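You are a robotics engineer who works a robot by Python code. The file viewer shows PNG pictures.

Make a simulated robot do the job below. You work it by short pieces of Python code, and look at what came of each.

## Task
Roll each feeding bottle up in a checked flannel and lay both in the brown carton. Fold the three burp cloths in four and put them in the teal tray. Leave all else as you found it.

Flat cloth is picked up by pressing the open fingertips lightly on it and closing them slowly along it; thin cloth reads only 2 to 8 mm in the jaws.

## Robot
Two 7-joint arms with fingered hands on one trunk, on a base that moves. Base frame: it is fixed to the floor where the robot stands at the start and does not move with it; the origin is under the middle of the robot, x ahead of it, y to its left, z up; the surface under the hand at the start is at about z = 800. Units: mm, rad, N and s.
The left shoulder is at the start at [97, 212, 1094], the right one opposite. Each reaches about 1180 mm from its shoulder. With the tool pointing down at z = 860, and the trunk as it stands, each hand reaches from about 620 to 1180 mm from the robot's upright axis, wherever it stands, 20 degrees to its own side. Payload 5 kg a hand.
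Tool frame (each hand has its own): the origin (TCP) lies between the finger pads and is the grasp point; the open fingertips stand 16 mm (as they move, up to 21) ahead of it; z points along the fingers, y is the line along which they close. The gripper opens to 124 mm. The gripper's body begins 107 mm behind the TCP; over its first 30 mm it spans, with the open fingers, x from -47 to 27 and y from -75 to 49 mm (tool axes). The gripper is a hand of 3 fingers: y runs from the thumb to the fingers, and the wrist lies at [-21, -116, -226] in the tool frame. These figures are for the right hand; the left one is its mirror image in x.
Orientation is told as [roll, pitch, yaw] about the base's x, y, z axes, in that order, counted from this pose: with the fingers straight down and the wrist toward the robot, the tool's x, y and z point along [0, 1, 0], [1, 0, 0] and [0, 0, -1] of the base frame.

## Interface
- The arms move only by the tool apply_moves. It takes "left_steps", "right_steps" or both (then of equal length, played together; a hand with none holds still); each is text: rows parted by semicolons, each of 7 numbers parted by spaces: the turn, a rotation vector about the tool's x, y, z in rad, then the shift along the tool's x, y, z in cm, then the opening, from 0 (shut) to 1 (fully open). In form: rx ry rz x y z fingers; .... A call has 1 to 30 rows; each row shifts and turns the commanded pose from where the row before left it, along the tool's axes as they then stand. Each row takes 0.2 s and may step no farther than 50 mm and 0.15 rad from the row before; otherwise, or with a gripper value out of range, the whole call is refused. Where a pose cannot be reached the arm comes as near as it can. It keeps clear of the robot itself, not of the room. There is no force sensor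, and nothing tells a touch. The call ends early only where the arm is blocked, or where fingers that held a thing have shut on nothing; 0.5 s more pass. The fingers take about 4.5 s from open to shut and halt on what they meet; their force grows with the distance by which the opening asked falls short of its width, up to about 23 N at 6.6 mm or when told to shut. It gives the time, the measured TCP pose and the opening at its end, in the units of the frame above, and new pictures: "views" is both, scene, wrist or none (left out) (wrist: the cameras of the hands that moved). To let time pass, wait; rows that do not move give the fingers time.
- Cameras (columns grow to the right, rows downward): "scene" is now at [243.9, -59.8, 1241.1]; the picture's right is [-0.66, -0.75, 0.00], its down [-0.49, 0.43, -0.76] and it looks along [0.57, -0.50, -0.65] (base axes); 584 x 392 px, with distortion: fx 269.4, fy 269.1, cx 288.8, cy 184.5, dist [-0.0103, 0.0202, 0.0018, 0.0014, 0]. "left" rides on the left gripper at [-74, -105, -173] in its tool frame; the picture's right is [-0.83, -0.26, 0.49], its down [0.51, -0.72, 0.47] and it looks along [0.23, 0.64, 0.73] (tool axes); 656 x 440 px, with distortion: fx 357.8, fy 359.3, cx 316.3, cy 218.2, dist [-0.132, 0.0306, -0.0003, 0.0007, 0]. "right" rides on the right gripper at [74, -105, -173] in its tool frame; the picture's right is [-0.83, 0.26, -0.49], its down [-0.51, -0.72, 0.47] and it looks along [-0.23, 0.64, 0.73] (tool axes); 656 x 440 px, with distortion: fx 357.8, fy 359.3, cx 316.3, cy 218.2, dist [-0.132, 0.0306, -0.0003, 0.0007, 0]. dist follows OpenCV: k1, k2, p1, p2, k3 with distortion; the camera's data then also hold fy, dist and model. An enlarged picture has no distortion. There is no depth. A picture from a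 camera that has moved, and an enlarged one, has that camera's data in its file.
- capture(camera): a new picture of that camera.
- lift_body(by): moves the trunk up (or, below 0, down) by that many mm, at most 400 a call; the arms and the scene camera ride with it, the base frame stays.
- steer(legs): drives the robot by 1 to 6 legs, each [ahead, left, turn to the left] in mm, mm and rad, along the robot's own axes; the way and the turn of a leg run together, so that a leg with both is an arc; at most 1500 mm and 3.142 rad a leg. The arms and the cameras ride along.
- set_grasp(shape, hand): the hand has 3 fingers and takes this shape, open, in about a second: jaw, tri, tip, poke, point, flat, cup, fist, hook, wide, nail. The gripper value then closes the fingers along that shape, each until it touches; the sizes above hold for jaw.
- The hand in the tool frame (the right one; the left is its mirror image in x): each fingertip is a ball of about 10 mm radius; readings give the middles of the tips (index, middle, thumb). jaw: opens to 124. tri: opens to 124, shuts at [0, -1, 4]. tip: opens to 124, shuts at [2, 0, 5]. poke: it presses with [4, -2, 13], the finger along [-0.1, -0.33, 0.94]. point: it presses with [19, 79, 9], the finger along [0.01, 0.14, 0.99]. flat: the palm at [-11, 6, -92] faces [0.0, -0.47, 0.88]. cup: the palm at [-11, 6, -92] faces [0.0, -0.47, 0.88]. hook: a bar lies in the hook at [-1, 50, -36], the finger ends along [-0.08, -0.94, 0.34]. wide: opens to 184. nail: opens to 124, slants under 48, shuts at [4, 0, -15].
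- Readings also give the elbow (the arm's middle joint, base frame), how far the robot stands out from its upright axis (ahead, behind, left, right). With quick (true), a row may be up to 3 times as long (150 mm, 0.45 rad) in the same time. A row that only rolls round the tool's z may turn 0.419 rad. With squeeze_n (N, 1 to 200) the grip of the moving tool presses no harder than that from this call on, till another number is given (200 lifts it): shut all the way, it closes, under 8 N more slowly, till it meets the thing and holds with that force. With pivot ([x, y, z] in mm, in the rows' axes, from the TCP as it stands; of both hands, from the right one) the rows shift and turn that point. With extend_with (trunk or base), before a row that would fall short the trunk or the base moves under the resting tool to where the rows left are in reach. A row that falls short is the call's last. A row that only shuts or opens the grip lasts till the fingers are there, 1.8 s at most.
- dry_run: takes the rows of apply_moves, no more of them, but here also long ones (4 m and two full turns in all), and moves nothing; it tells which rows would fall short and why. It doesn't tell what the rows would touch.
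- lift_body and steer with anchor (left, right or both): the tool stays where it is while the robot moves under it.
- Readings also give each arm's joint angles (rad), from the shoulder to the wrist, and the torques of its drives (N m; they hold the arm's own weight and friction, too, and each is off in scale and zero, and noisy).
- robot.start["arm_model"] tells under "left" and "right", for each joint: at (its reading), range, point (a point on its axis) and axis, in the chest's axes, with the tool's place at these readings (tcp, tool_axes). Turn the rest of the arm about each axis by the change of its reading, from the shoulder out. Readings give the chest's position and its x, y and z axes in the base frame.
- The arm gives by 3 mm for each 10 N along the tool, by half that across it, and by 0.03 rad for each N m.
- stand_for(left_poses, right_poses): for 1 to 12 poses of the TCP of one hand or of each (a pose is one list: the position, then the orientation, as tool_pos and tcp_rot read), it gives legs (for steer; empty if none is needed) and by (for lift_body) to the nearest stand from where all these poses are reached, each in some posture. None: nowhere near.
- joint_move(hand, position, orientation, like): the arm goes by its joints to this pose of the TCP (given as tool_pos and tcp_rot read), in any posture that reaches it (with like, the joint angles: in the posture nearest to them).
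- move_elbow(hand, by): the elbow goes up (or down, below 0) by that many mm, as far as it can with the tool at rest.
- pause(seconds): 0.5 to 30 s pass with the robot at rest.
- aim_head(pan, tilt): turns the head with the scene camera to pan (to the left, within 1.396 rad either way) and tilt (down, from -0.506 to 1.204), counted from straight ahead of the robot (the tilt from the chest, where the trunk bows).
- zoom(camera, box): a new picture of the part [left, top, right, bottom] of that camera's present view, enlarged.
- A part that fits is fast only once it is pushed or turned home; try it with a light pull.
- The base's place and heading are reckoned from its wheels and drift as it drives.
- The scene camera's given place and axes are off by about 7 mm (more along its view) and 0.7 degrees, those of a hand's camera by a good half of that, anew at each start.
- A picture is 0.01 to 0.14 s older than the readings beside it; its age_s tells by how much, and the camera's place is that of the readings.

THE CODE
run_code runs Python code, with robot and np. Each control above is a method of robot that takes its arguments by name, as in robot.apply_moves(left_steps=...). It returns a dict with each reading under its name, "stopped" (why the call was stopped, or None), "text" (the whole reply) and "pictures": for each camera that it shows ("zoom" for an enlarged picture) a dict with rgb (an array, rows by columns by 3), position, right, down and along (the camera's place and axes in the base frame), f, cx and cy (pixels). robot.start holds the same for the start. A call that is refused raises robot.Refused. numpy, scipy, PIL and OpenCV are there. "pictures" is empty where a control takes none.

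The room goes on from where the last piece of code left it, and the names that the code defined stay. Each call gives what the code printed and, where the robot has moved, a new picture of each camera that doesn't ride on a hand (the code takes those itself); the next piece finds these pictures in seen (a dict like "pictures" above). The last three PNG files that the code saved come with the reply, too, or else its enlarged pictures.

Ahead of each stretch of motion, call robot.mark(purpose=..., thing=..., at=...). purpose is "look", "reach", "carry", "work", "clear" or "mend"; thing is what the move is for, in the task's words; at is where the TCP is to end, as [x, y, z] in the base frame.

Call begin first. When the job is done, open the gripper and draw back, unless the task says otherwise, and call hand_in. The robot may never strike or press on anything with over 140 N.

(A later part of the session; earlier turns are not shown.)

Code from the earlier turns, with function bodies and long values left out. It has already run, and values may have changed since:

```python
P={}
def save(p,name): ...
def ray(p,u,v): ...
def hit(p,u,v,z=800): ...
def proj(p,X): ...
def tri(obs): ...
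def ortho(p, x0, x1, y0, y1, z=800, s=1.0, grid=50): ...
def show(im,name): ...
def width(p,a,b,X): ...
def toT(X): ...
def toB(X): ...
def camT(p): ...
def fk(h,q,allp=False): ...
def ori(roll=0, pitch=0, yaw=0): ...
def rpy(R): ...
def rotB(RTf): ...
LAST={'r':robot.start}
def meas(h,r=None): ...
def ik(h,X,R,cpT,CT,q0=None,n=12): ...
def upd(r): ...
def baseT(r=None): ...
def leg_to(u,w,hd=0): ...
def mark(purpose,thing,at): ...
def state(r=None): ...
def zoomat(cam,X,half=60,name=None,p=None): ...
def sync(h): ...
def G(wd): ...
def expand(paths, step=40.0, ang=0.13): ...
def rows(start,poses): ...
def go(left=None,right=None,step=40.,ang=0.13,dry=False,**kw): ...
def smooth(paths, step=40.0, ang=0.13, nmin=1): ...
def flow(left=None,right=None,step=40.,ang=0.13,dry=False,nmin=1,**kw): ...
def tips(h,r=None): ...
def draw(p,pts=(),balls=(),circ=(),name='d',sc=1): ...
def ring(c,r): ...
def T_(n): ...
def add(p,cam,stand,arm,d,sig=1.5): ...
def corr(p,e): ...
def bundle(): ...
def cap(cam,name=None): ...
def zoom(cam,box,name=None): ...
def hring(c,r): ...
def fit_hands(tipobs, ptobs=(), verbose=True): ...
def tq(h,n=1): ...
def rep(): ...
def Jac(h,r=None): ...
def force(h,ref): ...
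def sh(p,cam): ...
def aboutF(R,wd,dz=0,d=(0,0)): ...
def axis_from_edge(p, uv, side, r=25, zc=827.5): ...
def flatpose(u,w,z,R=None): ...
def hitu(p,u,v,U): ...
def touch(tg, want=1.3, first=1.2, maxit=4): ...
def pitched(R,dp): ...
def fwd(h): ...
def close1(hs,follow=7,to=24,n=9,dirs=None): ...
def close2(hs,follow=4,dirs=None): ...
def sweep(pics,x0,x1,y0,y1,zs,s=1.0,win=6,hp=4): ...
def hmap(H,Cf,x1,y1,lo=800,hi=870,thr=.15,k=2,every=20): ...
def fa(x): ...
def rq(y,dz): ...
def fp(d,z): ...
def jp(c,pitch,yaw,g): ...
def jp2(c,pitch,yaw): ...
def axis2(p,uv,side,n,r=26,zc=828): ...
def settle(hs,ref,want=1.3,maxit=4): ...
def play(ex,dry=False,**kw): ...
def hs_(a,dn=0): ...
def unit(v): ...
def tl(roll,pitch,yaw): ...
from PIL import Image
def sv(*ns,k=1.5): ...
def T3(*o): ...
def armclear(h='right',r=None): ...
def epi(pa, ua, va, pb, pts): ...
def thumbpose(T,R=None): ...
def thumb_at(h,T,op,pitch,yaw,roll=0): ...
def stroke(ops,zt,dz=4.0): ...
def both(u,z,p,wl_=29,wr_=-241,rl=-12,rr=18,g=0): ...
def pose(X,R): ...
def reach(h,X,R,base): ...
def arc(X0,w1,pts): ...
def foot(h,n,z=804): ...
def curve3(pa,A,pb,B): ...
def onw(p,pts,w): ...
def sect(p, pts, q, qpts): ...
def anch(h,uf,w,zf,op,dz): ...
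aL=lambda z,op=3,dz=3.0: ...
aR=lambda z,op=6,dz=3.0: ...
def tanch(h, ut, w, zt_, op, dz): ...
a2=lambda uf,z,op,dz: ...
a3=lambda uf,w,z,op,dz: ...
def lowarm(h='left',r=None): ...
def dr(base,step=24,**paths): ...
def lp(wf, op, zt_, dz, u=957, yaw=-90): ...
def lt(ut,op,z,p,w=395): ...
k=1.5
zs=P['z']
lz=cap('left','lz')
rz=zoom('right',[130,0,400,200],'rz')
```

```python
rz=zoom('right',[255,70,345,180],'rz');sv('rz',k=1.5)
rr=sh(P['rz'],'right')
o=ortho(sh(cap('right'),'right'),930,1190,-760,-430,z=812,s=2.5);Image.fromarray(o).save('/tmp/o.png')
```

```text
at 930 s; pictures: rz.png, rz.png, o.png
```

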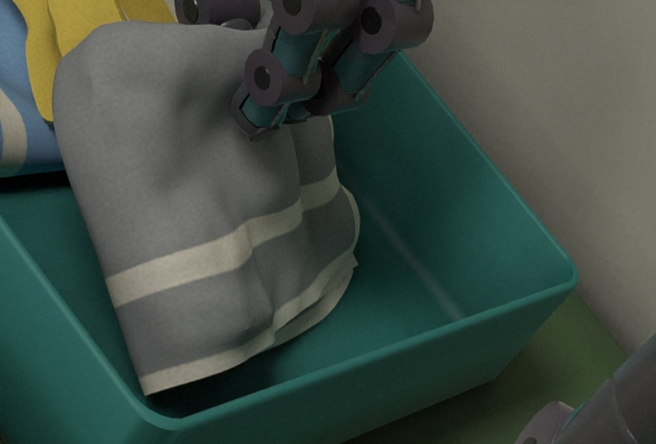

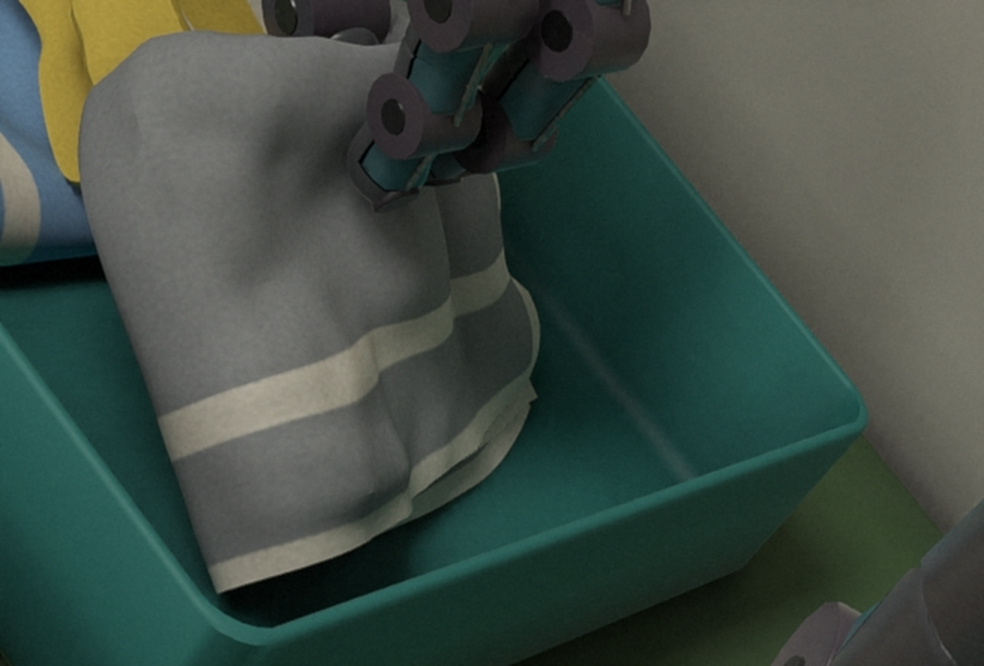

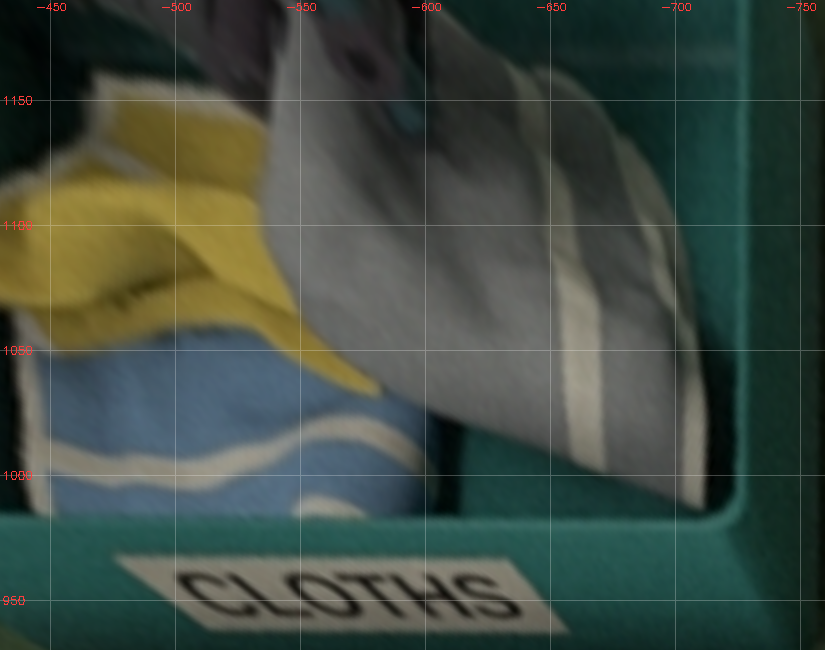

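```python
mark('carry','grey burp cloth',[1058,-638,828])
ref=LAST['r']
r=flow(left=[([1058,-626,862],ori(0,-21,-90),None),([1058,-628,840],ori(0,-16,-90),None),([1058,-638,828],ori(0,-12,-90),None)],step=12,squeeze_n=16)
state();print(armclear('left'),lowarm('left'),force('left',ref),tips('left'))
z=zoom('scene',[275,95,425,196],'z');lz=cap('left','lz');rz=zoom('right',[150,50,380,204],'rz')
sv('z','lz','rz',k=1.5)
```

```text
left at [1058.3 -636.7  828. ] [  0.1 -12.3 -90. ] err [ 0.3  1.3 -0. ] grip 5.5
left [1058.3 -636.7  828. ] [  0.1 -12.3 -90. ] grip 5.5 jaw q [ 2.09 -0.09 -1.41  0.36  2.19 -1.2  -1.29] elbow [ 669. -312. 1049.]
right [ 800.  -900.8 1019.6] [ 0.1 -2.9 30.1] grip 34.5 jaw q [ 2.51  1.41 -1.62  1.81  1.77 -1.13 -0.13] elbow [  294. -1119.  1127.]
t 932.0 base (array([  95.36, -439.44]), np.float64(-0.01440283898945166)) chest [ 179. -438. 1106.]
([71, 66], array([ 669., -312., 1049.]), array([1079., -475., 1024.])) (135, array([ 669., -312., 1049.])) (array([-0.7, -0.7,  2.1]), np.float64(2.6)) [[1049.54 -649.15  825.46]
 [1073.23 -645.28  827.23]
 [1057.33 -628.23  823.8 ]]
at 932 s; pictures: scene, z.png, lz.png, rz.png
```

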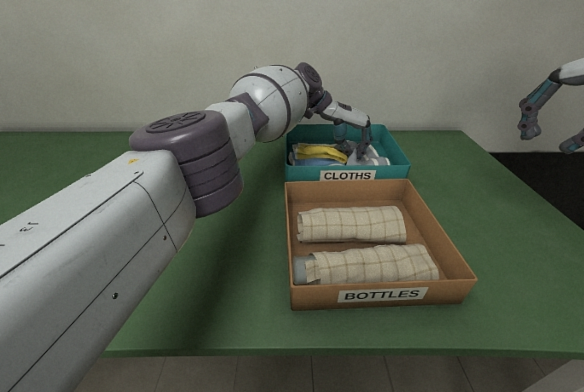

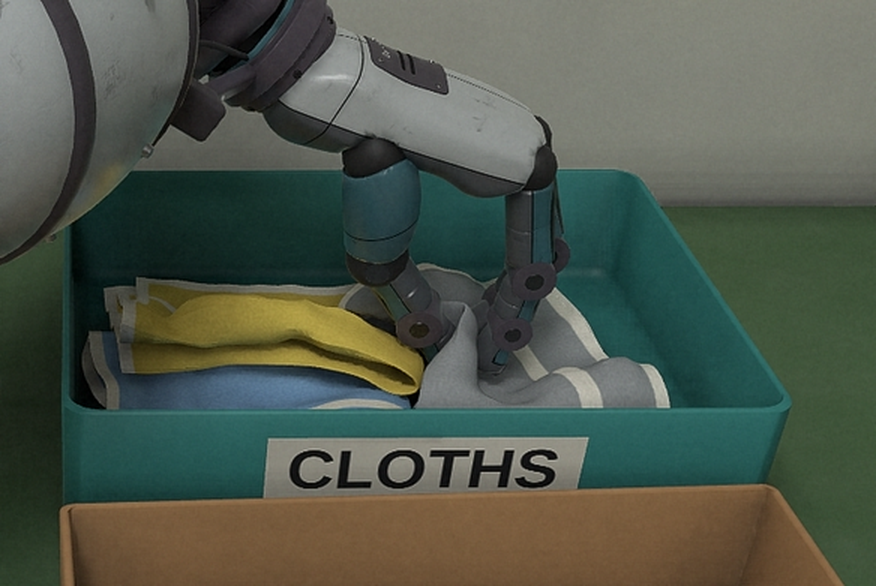

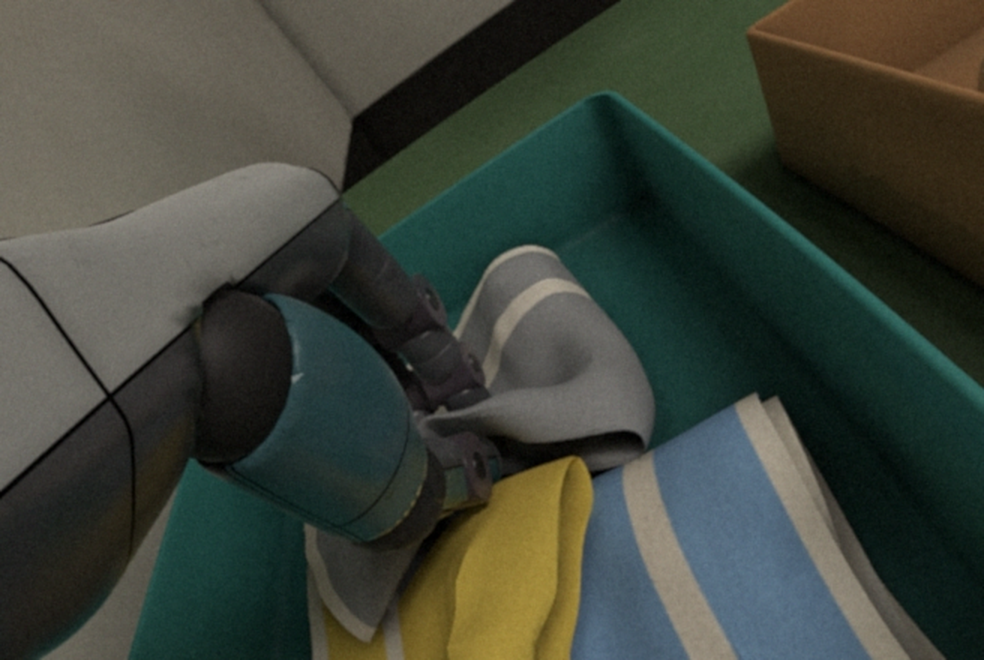

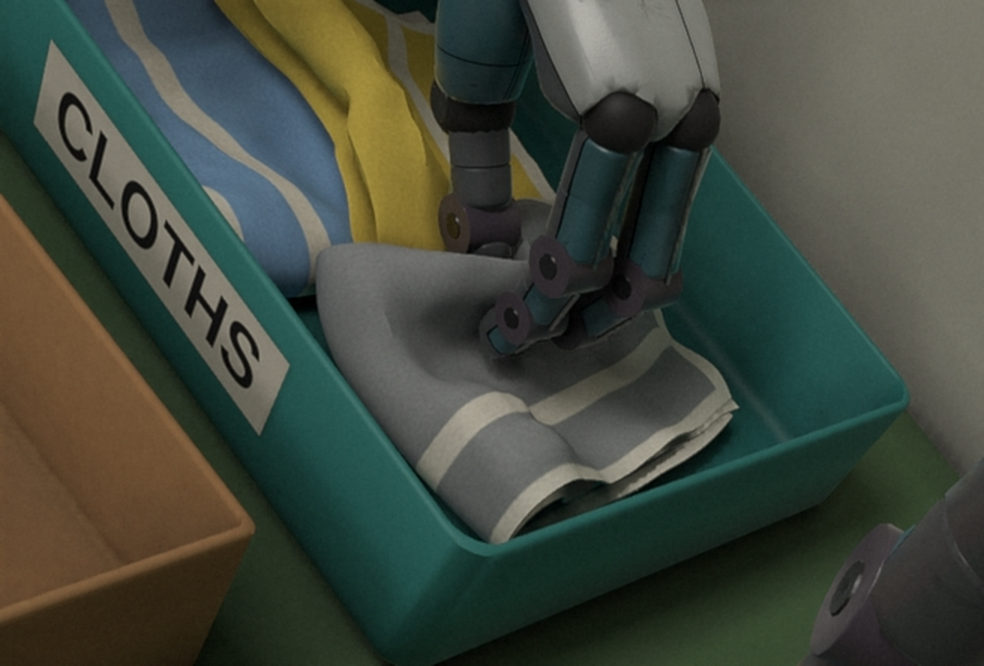

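```python
mark('carry','grey burp cloth',[1058,-650,826])
r=flow(left=[([1058,-650,826],ori(0,-11,-90),None)],step=7,squeeze_n=16)
mark('clear','grey burp cloth',[1050,-620,920])
r=go(left=[([1058,-646,829],ori(0,-9,-90),G(18),3),([1058,-642,836],ori(0,-8,-90),G(28),3)],step=10)
r=flow(left=[([1058,-640,870],ori(0,-9,-90),G(32)),([1050,-620,920],ori(0,-12,-90),G(32))],step=18)
state();print(armclear('left'))
z=zoom('scene',[275,95,425,196],'z');lz=cap('left','lz');rz=zoom('right',[150,50,380,204],'rz')
sv('z','lz','rz',k=1.5)
```

```text
left at [1058.3 -648.4  825.9] [  0.  -11.1 -90. ] err [ 0.3  1.6 -0.1] grip 5.5
left at [1058.6 -641.1  836.1] [  0.1  -8.2 -90. ] err [0.6 0.9 0.1] grip 27.8
left at [1050.2 -620.   920.4] [  0.2 -11.7 -90. ] err [0.2 0.  0.4] grip 31.3
left [1050.2 -620.   920.4] [  0.2 -11.7 -90. ] grip 31.3 jaw q [ 2.15  0.02 -1.31  0.57  2.07 -1.24 -1.11] elbow [ 677. -259. 1082.]
right [ 800.2 -901.5 1019.1] [ 0.1 -2.9 30.1] grip 34.5 jaw q [ 2.51  1.41 -1.62  1.81  1.77 -1.12 -0.13] elbow [  294. -1119.  1128.]
t 936.6 base (array([  95.38, -439.53]), np.float64(-0.01440283898945166)) chest [ 180. -439. 1107.]
([142, 148], array([ 677., -259., 1082.]), array([1070., -460., 1118.]))
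at 937 s; pictures: scene, z.png, lz.png, rz.png
```

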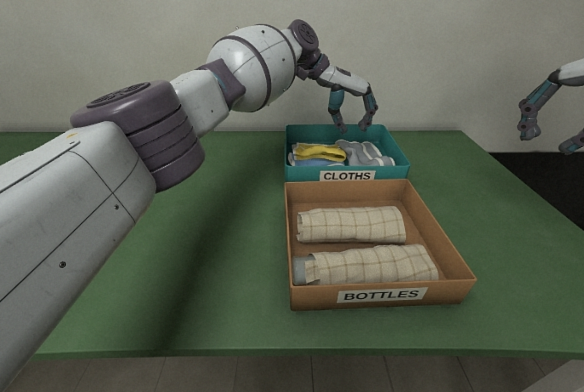

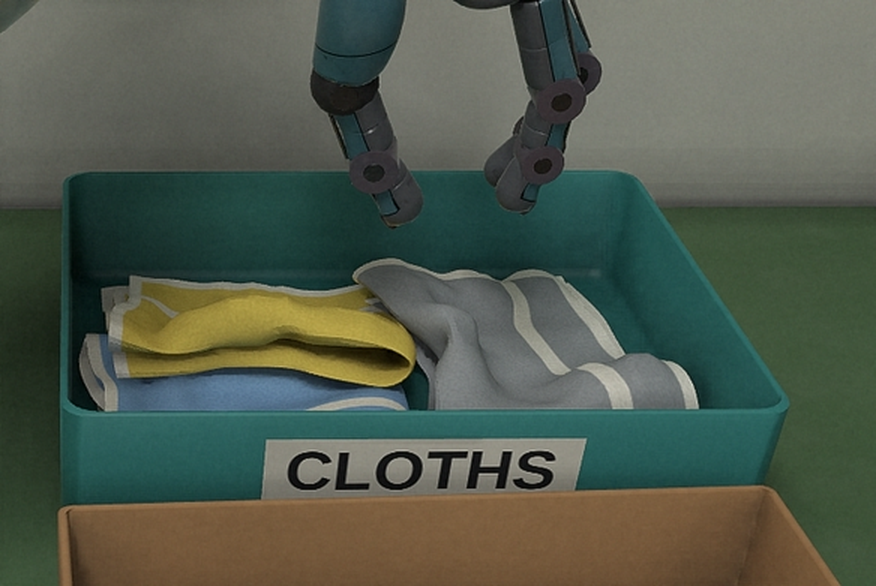

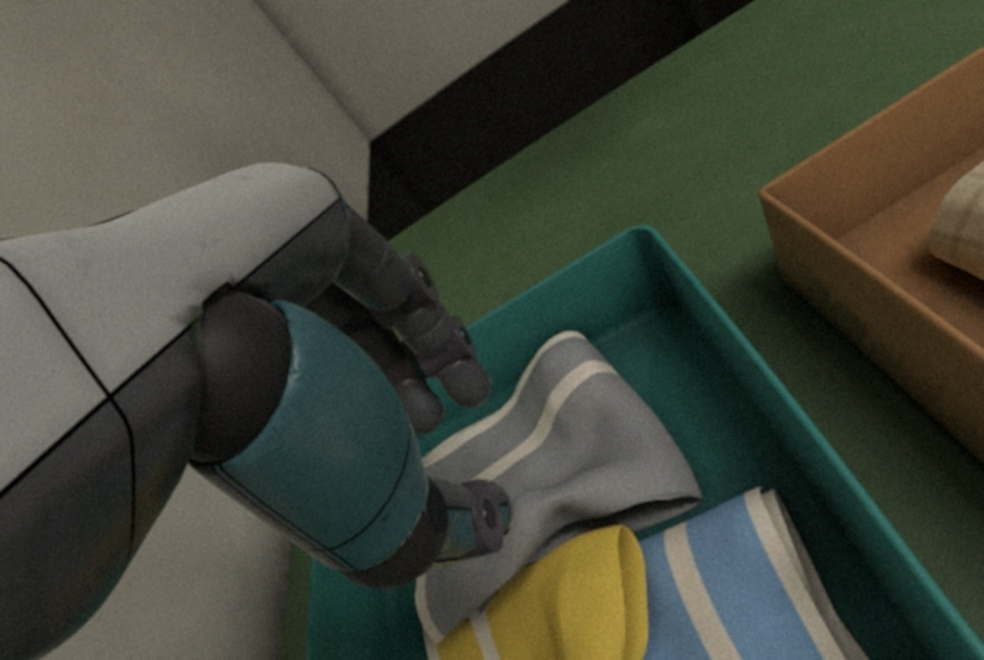

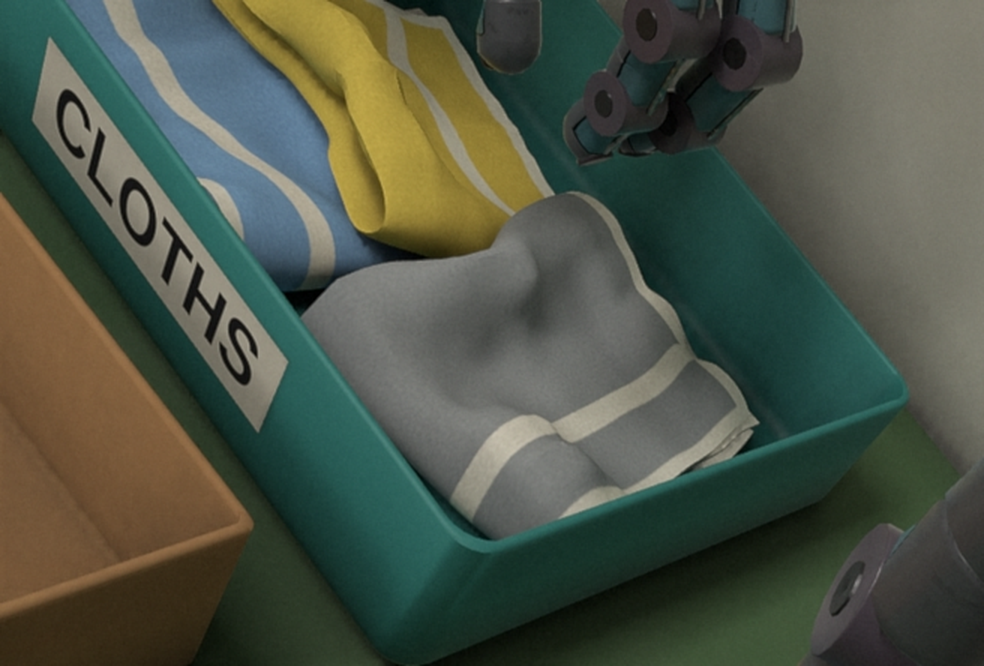

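```python
z=zoom('scene',[284,120,394,194],'z');lz=zoom('left',[260,200,560,440],'lz');rz=zoom('right',[150,30,360,190],'rz')
sv('z','lz','rz',k=1.5)
```

```text
at 937 s; pictures: z.png, lz.png, rz.png
```

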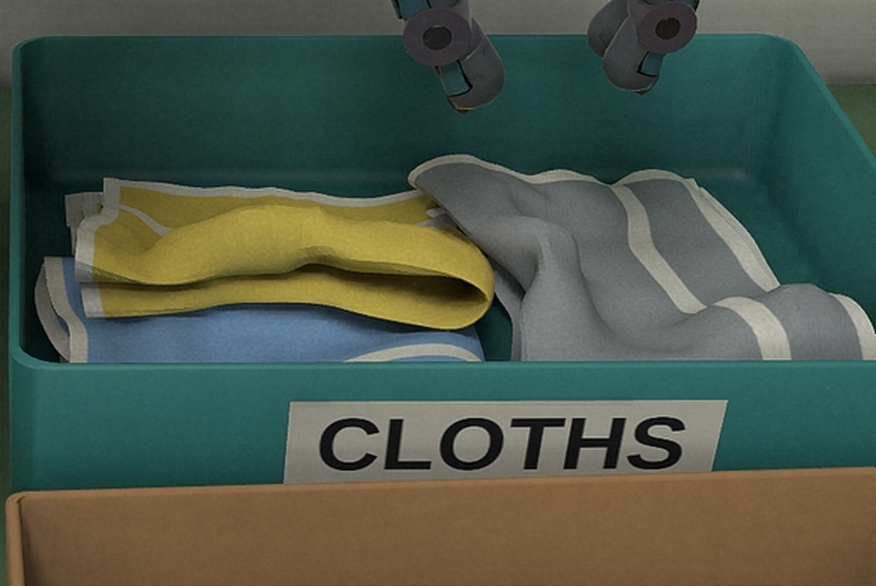

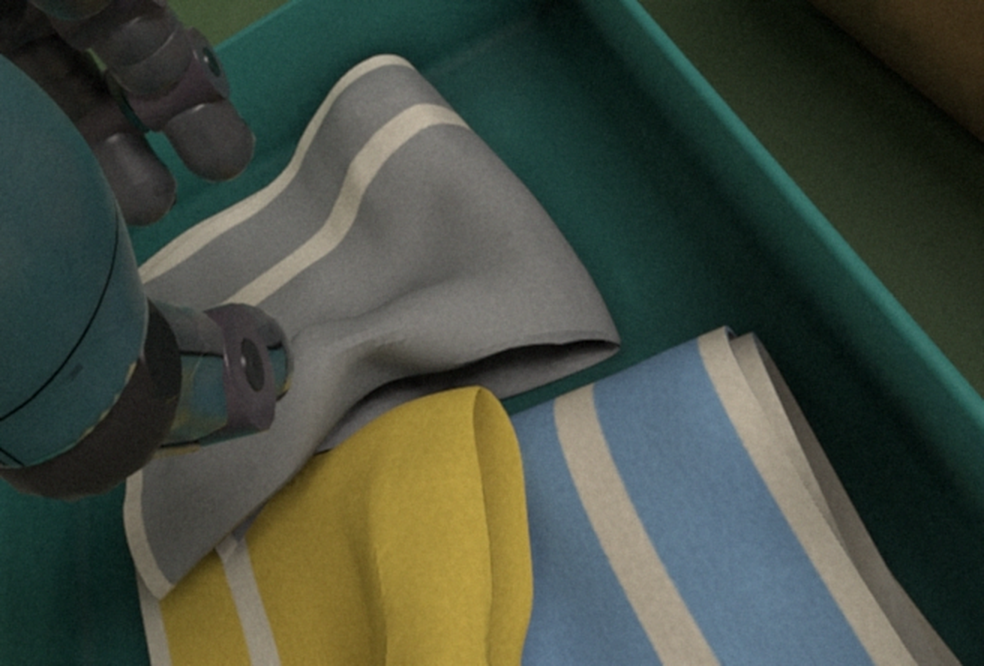

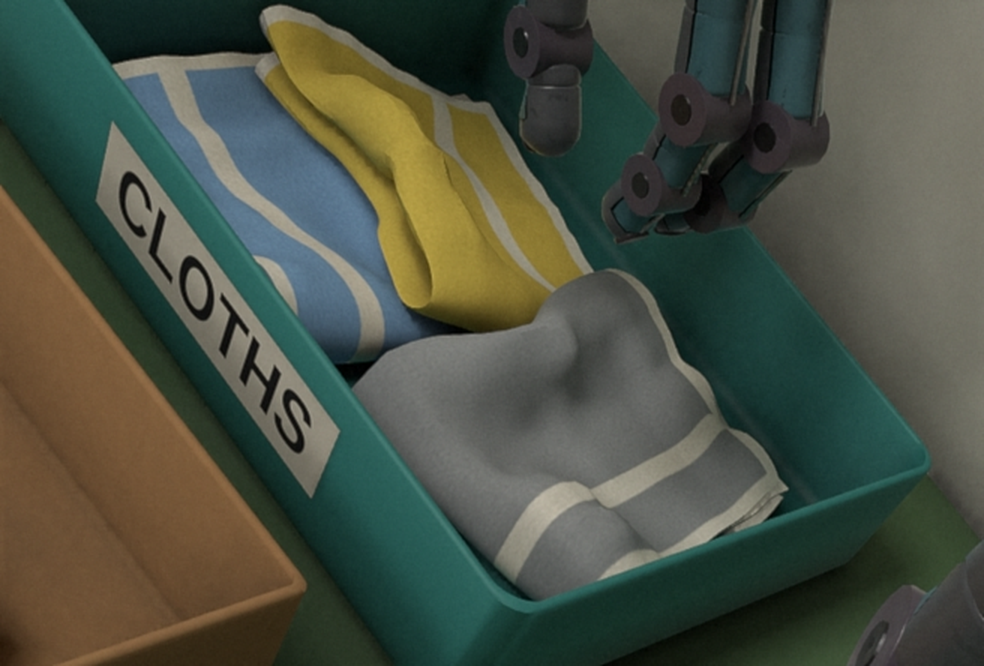

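```python
zs=P['z'];lz=sh(P['lz'],'left');rz=sh(P['rz'],'right')
print('yellow spine corner',T3((zs,490,296),(lz,480,388),(rz,418,308)))
print('yellow top tube left corner',T3((zs,78,277),(rz,262,20)))
print('yellow low tube left corner',T3((zs,86,315),(rz,258,72)))
print('yellow hump',T3((zs,290,207),(rz,420,130)))
print('yellow hump edge',T3((zs,315,263),(rz,392,175)))
print('yellow far left',T3((zs,105,180),(rz,488,103)))
print('grey hump',T3((zs,541,250),(lz,375,342),(rz,545,330)))
print('grey wing corner',T3((zs,408,180),(lz,160,598)))
print('grey spine bump',T3((zs,740,300),(lz,410,115),(rz,572,487)))
print('grey far right',T3((zs,700,182),(rz,785,487)))
print('grey spine tube corner',hit(lz,620/1.5,347/1.5,815))
print('blue corner',hit(lz,725/1.5,328/1.5,815))
print('blue stripe',T3((lz,575,392),(rz,368,358)))
o=ortho(rz,930,1190,-760,-430,z=820,s=2.5);Image.fromarray(o).save('/tmp/o.png')
o=ortho(lz,930,1190,-760,-430,z=820,s=2.5);Image.fromarray(o).save('/tmp/o2.png')
```

```text
yellow spine corner (array([1019.37, -603.75,  838.68]), [4.7, 2.3, 5.6])
yellow top tube left corner (array([1035.42, -458.06,  843.86]), [0.5, 0.5])
yellow low tube left corner (array([1038.  , -461.68,  824.14]), [1.2, 1.2])
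yellow hump (array([1055.13, -536.26,  859.14]), [1.2, 1.2])
yellow hump edge (array([1040.54, -544.72,  844.75]), [0.6, 0.6])
yellow far left (array([1159.65, -473.17,  815.65]), [0.1, 0.1])
grey hump (array([1048.83, -629.38,  844.16]), [1.2, 6.4, 5.8])
grey wing corner (array([1133.42, -593.06,  828.41]), [1.3, 1.3])
grey spine bump (array([1011.83, -696.6 ,  843.29]), [4.8, 4.7, 4.9])
grey far right (array([1147.46, -717.79,  819.89]), [0.2, 0.2])
grey spine tube corner [ 985.91 -608.81  815.  ]
blue corner [ 960.26 -601.89  815.  ]
blue stripe (array([1001.71, -603.8 ,  811.17]), [1.1, 1.1])
at 937 s; pictures: o.png, o2.png
```

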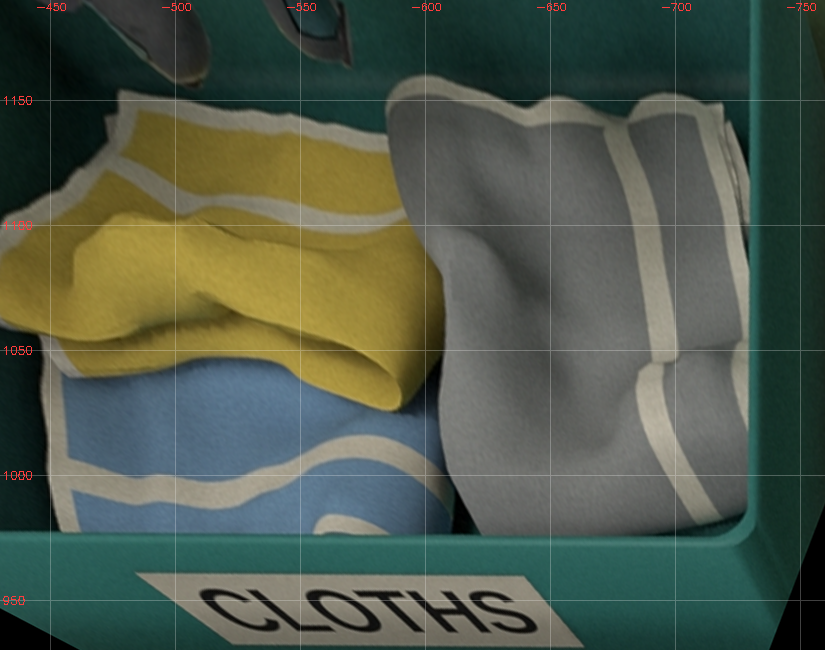

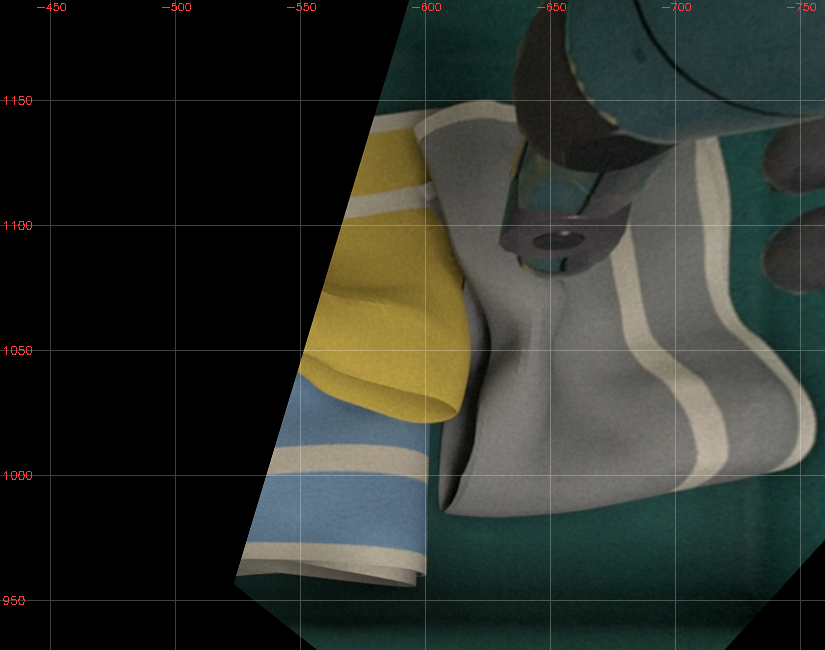

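```python
X,R,g=anch('left',1120,-536,818,6,2.5)
print(X,rpy(R))
mark('reach','yellow burp cloth',X)
r=flow(left=[([1080,-570,925],ori(0,-6,-45),G(18)),(X+[-2,0,70],R,g),(X+[0,0,14],R,g)],step=25,ang=0.13,squeeze_n=16)
state();print(armclear('left'),tips('left'))
z=zoom('scene',[275,95,425,196],'z');lz=cap('left','lz');rz=zoom('right',[150,30,360,190],'rz')
sv('z','lz','rz',k=1.5)
```

```text
[1103.92 -536.    823.39] [0.   3.33 0.  ]
left at [1104.8 -535.7  838.3] [-0.1  3.2 -0.1] err [0.9 0.3 0.9] grip 5.2
left [1104.8 -535.7  838.3] [-0.1  3.2 -0.1] grip 5.2 jaw q [ 2.33  0.09 -1.94  0.93  1.4  -0.99  1.  ] elbow [ 675. -226. 1146.]
right [ 799.6 -901.2 1019.8] [ 0.1 -2.9 30.1] grip 34.5 jaw q [ 2.51  1.41 -1.62  1.81  1.77 -1.12 -0.13] elbow [  293. -1118.  1129.]
t 940.2 base (array([  95.36, -439.44]), np.float64(-0.01440283898945166)) chest [ 179. -438. 1108.]
([125, 120], array([ 675., -226., 1146.]), array([1002., -514., 1070.])) [[1116.33 -544.42  832.66]
 [1116.37 -519.72  832.72]
 [1091.12 -535.78  836.57]]
at 940 s; pictures: scene, z.png, lz.png, rz.png
```

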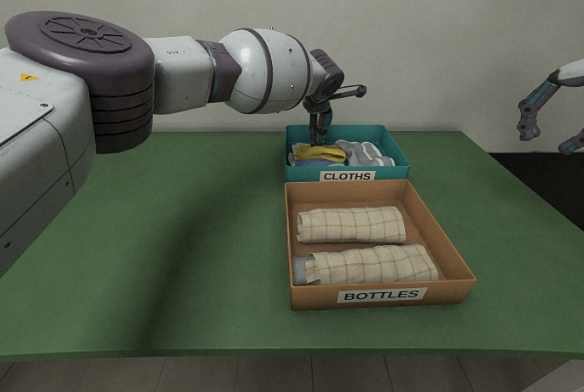

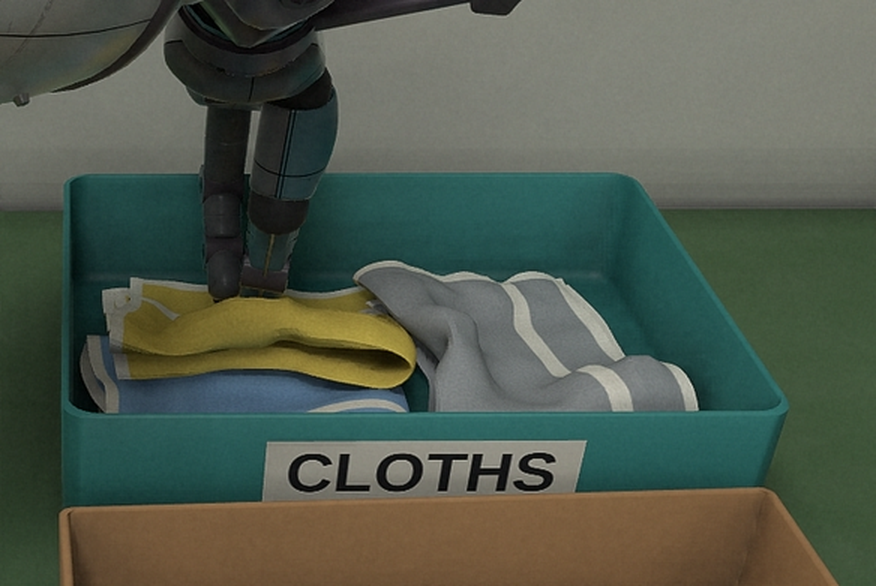

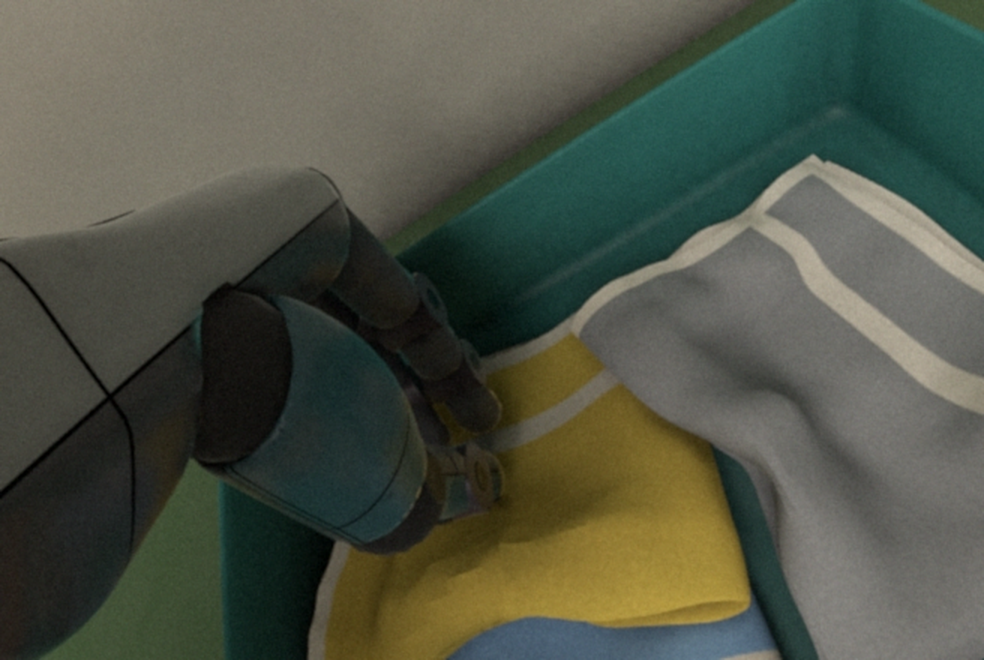

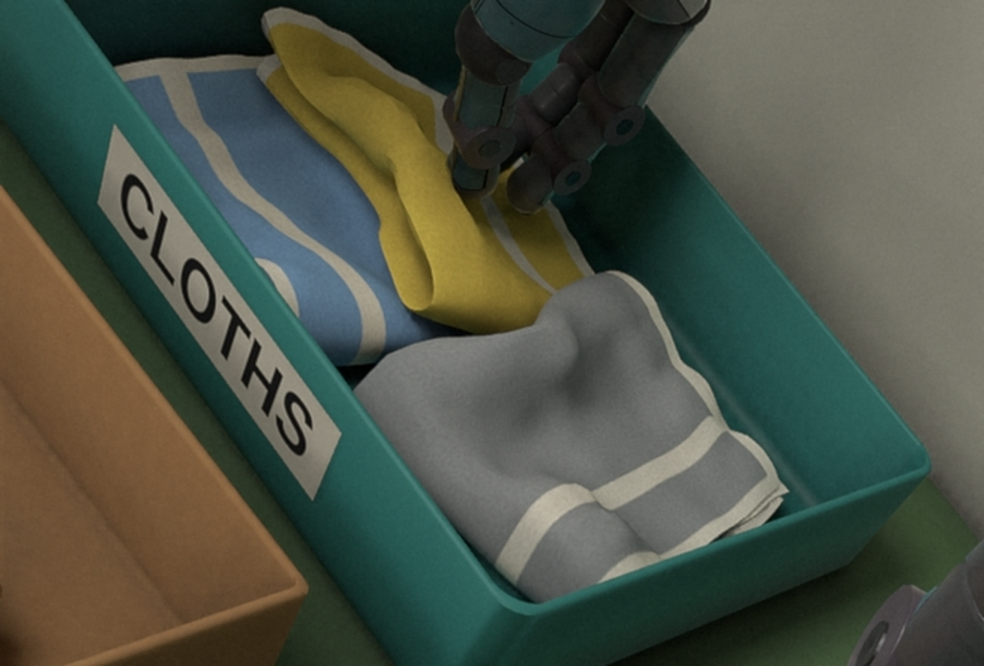

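```python
mark('work','yellow burp cloth',X)
refY=LAST['r']
zc=touch({'left':([X[0],X[1]],821.5,R)},want=1.5)
print(zc,tips('left'),force('left',refY))
z=zoom('scene',[275,95,425,196],'z');rz=zoom('right',[150,30,360,190],'rz')
sv('z','rz',k=1.5)
```

```text
left at [1104.9 -535.7  821. ] [-0.1  3.2 -0.1] err [1.  0.3 0.7] grip 5.8
   left z 821.0 err 0.7 F 1.2
left at [1104.8 -535.7  820.8] [-0.1  3.2 -0.1] err [0.9 0.3 1.3] grip 5.8
   left z 820.8 err 1.3 F 1.9
{'left': np.float64(820.7999999999998)} [[1116.33 -544.42  815.16]
 [1117.77 -520.32  815.24]
 [1091.12 -535.78  819.07]] (array([-0.1,  0.2,  2. ]), np.float64(1.9))
at 942 s; pictures: scene, rz.png, z.png, rz.png
```

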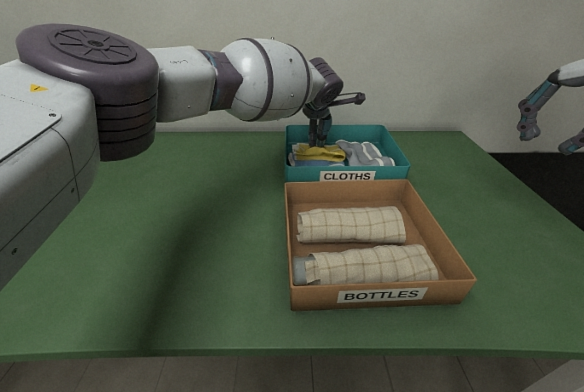

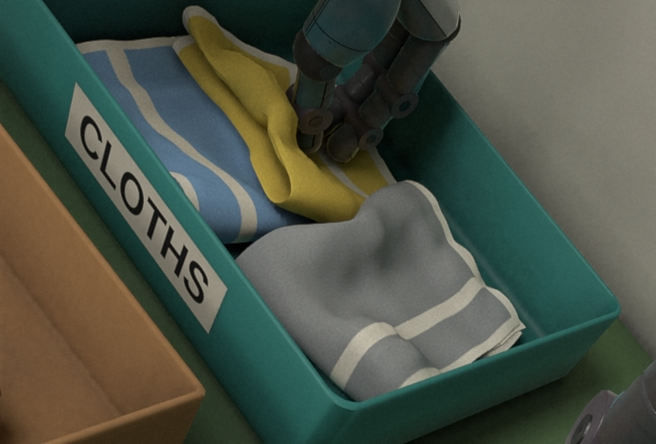

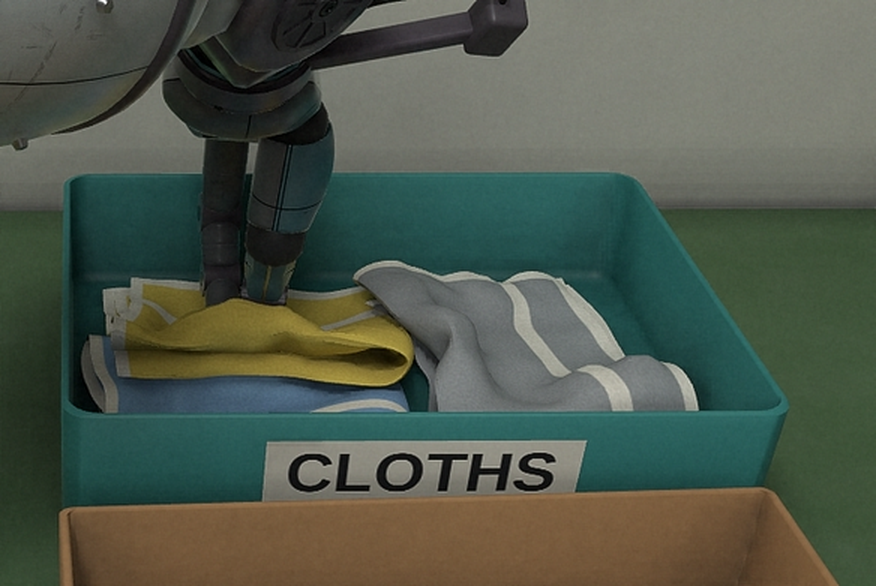

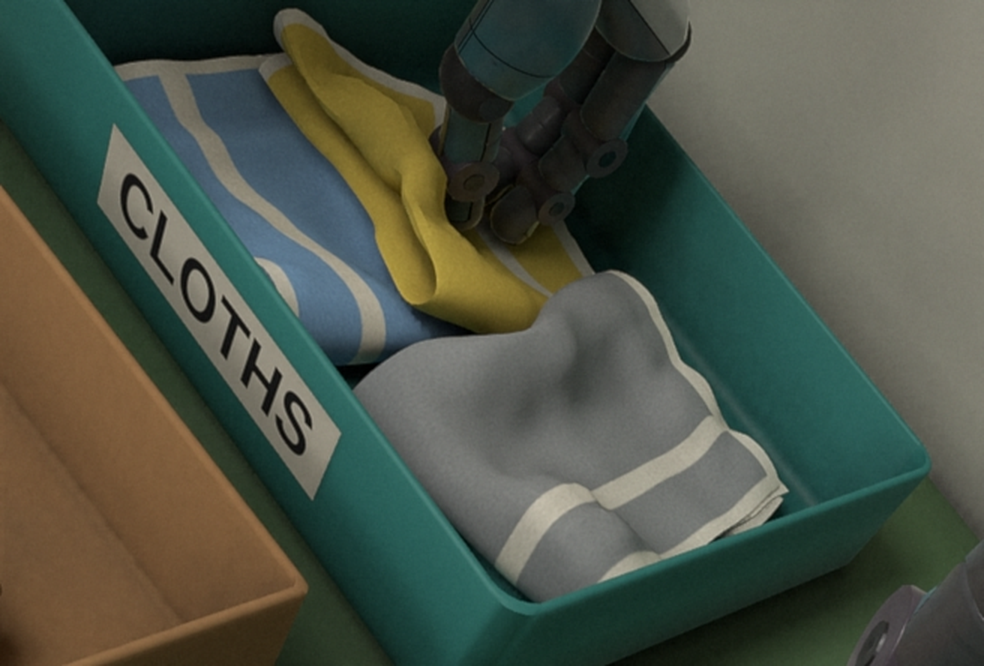

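```python
W=[]
for op,dz in [(14,4),(22,5.5),(30,6.5),(38,6.5),(46,6.5),(54,6),(62,6)]:
    X,R,g=anch('left',1120,-536,813.0,op,dz);W.append((X,R,g,2))
mark('work','yellow burp cloth',X)
r=go(left=W,squeeze_n=16)
print(tips('left'),force('left',refY))
z=zoom('scene',[275,95,425,196],'z');rz=zoom('right',[150,30,360,190],'rz');lz=cap('left','lz')
sv('z','rz','lz',k=1.5)
```

```text
left at [1076.6 -535.4  821.8] [-0.1  3.3  0. ] err [0.3 0.6 1.7] grip 63.8
[[1118.49 -543.19  814.06]
 [1117.96 -520.09  813.77]
 [1033.99 -535.34  820.06]] (array([ 0.3, -0.4,  4.1]), np.float64(4.4))
at 945 s; pictures: scene, z.png, rz.png, lz.png
```

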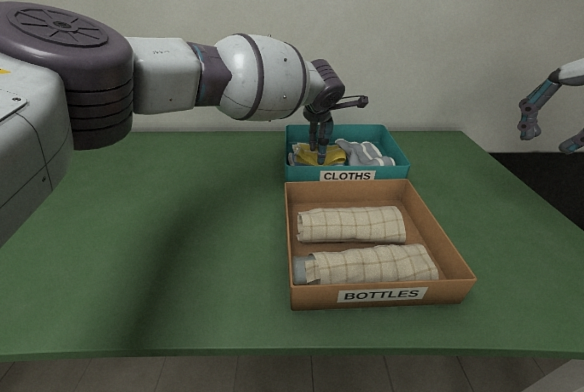

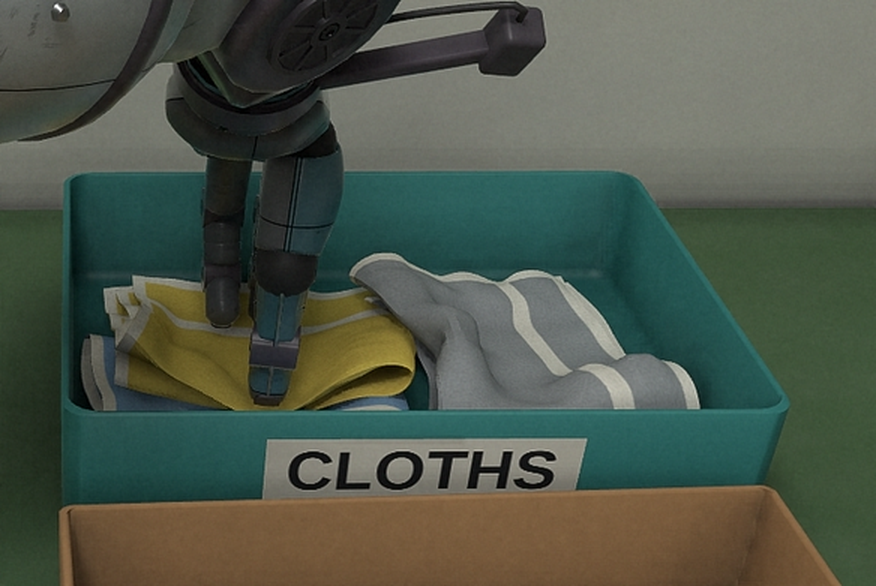

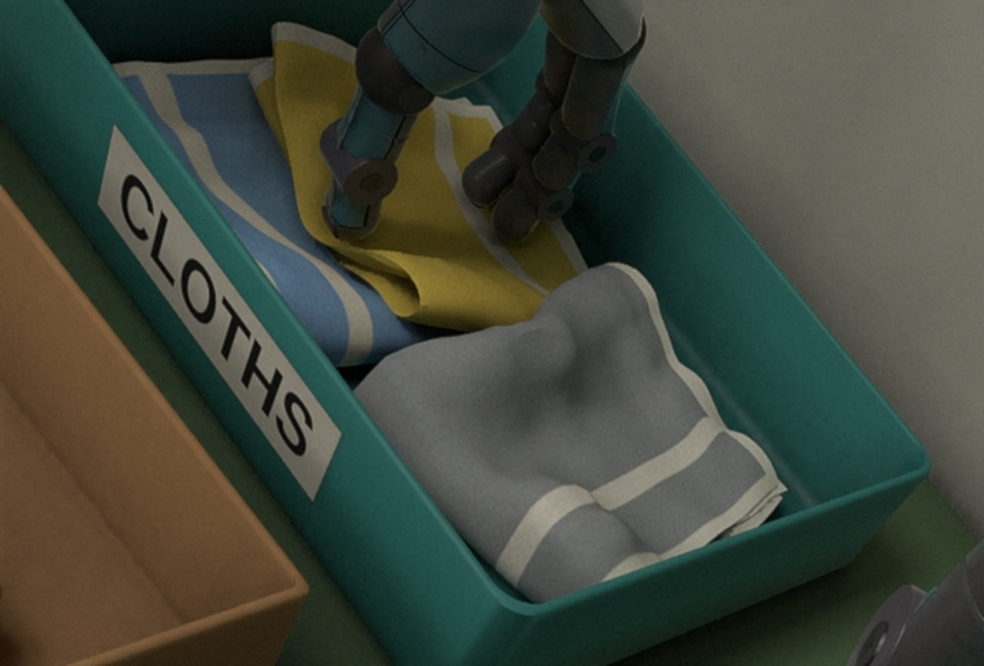

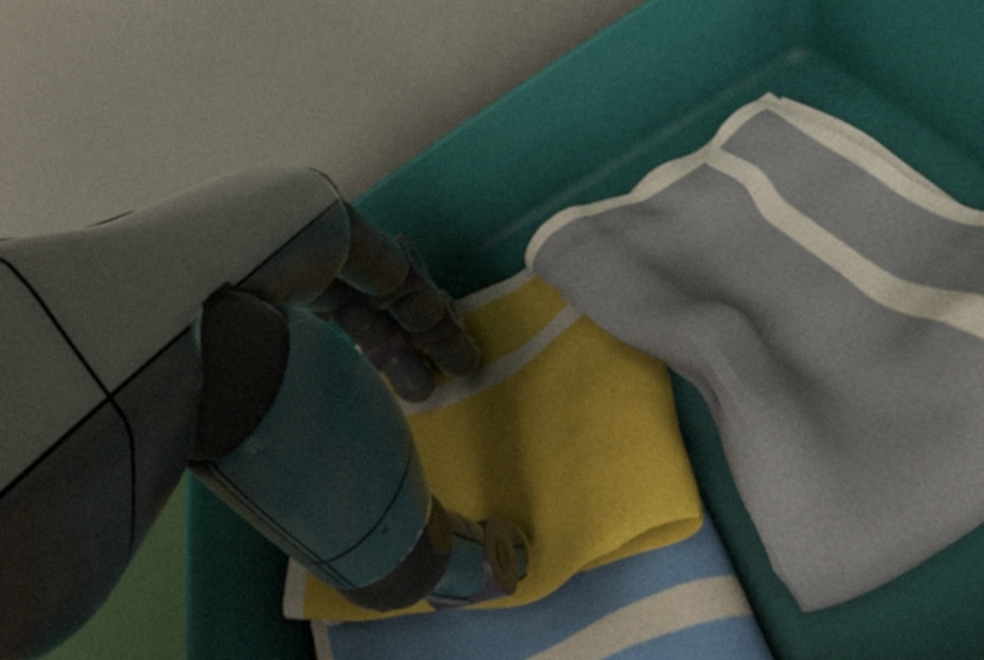

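```python
W=[]
for op,dz,n in [(70,3.5,2),(70,3.0,3)]:
    X,R,g=anch('left',1120,-536,812.5,op,dz);W.append((X,R,g,n))
r=go(left=W,squeeze_n=16)
print(tips('left'),force('left',refY))
X2,R2,g2=anch('left',1100,-634,818,10,2.5)
mark('reach','grey burp cloth',X2)
r=flow(left=[(X+[0,0,35],R,g),(X+[3,-25,70],R,G(55)),(X2+[-3,8,68],R2,G(25))],step=16,squeeze_n=16)
state()
z=zoom('scene',[275,95,425,196],'z');rz=zoom('right',[150,30,360,190],'rz');lz=cap('left','lz')
sv('z','rz','lz',k=1.5)
```

```text
left at [1073.4 -535.8  820.8] [0.  1.2 0. ] err [1.3 0.2 2.7] grip 69.6
[[1117.16 -543.62  815.38]
 [1119.33 -520.12  814.73]
 [1030.88 -535.77  817.49]] (array([ 0.7, -0.5,  5.1]), np.float64(5.7))
left at [1079.1 -624.8  891.6] [0.  2.9 0.1] err [0.2 1.2 0.2] grip 30.2
left [1079.1 -624.8  891.6] [0.  2.9 0.1] grip 30.2 jaw q [ 2.37 -0.04 -1.89  0.87  1.41 -1.09  1.04] elbow [ 669. -287. 1168.]
right [ 800.  -900.5 1020. ] [ 0.1 -2.9 30.1] grip 34.5 jaw q [ 2.51  1.41 -1.62  1.81  1.77 -1.12 -0.13] elbow [  293. -1118.  1129.]
t 949.4 base (array([  95.36, -439.44]), np.float64(-0.01440283898945166)) chest [ 179. -438. 1108.]
at 949 s; pictures: scene, z.png, rz.png, lz.png
```

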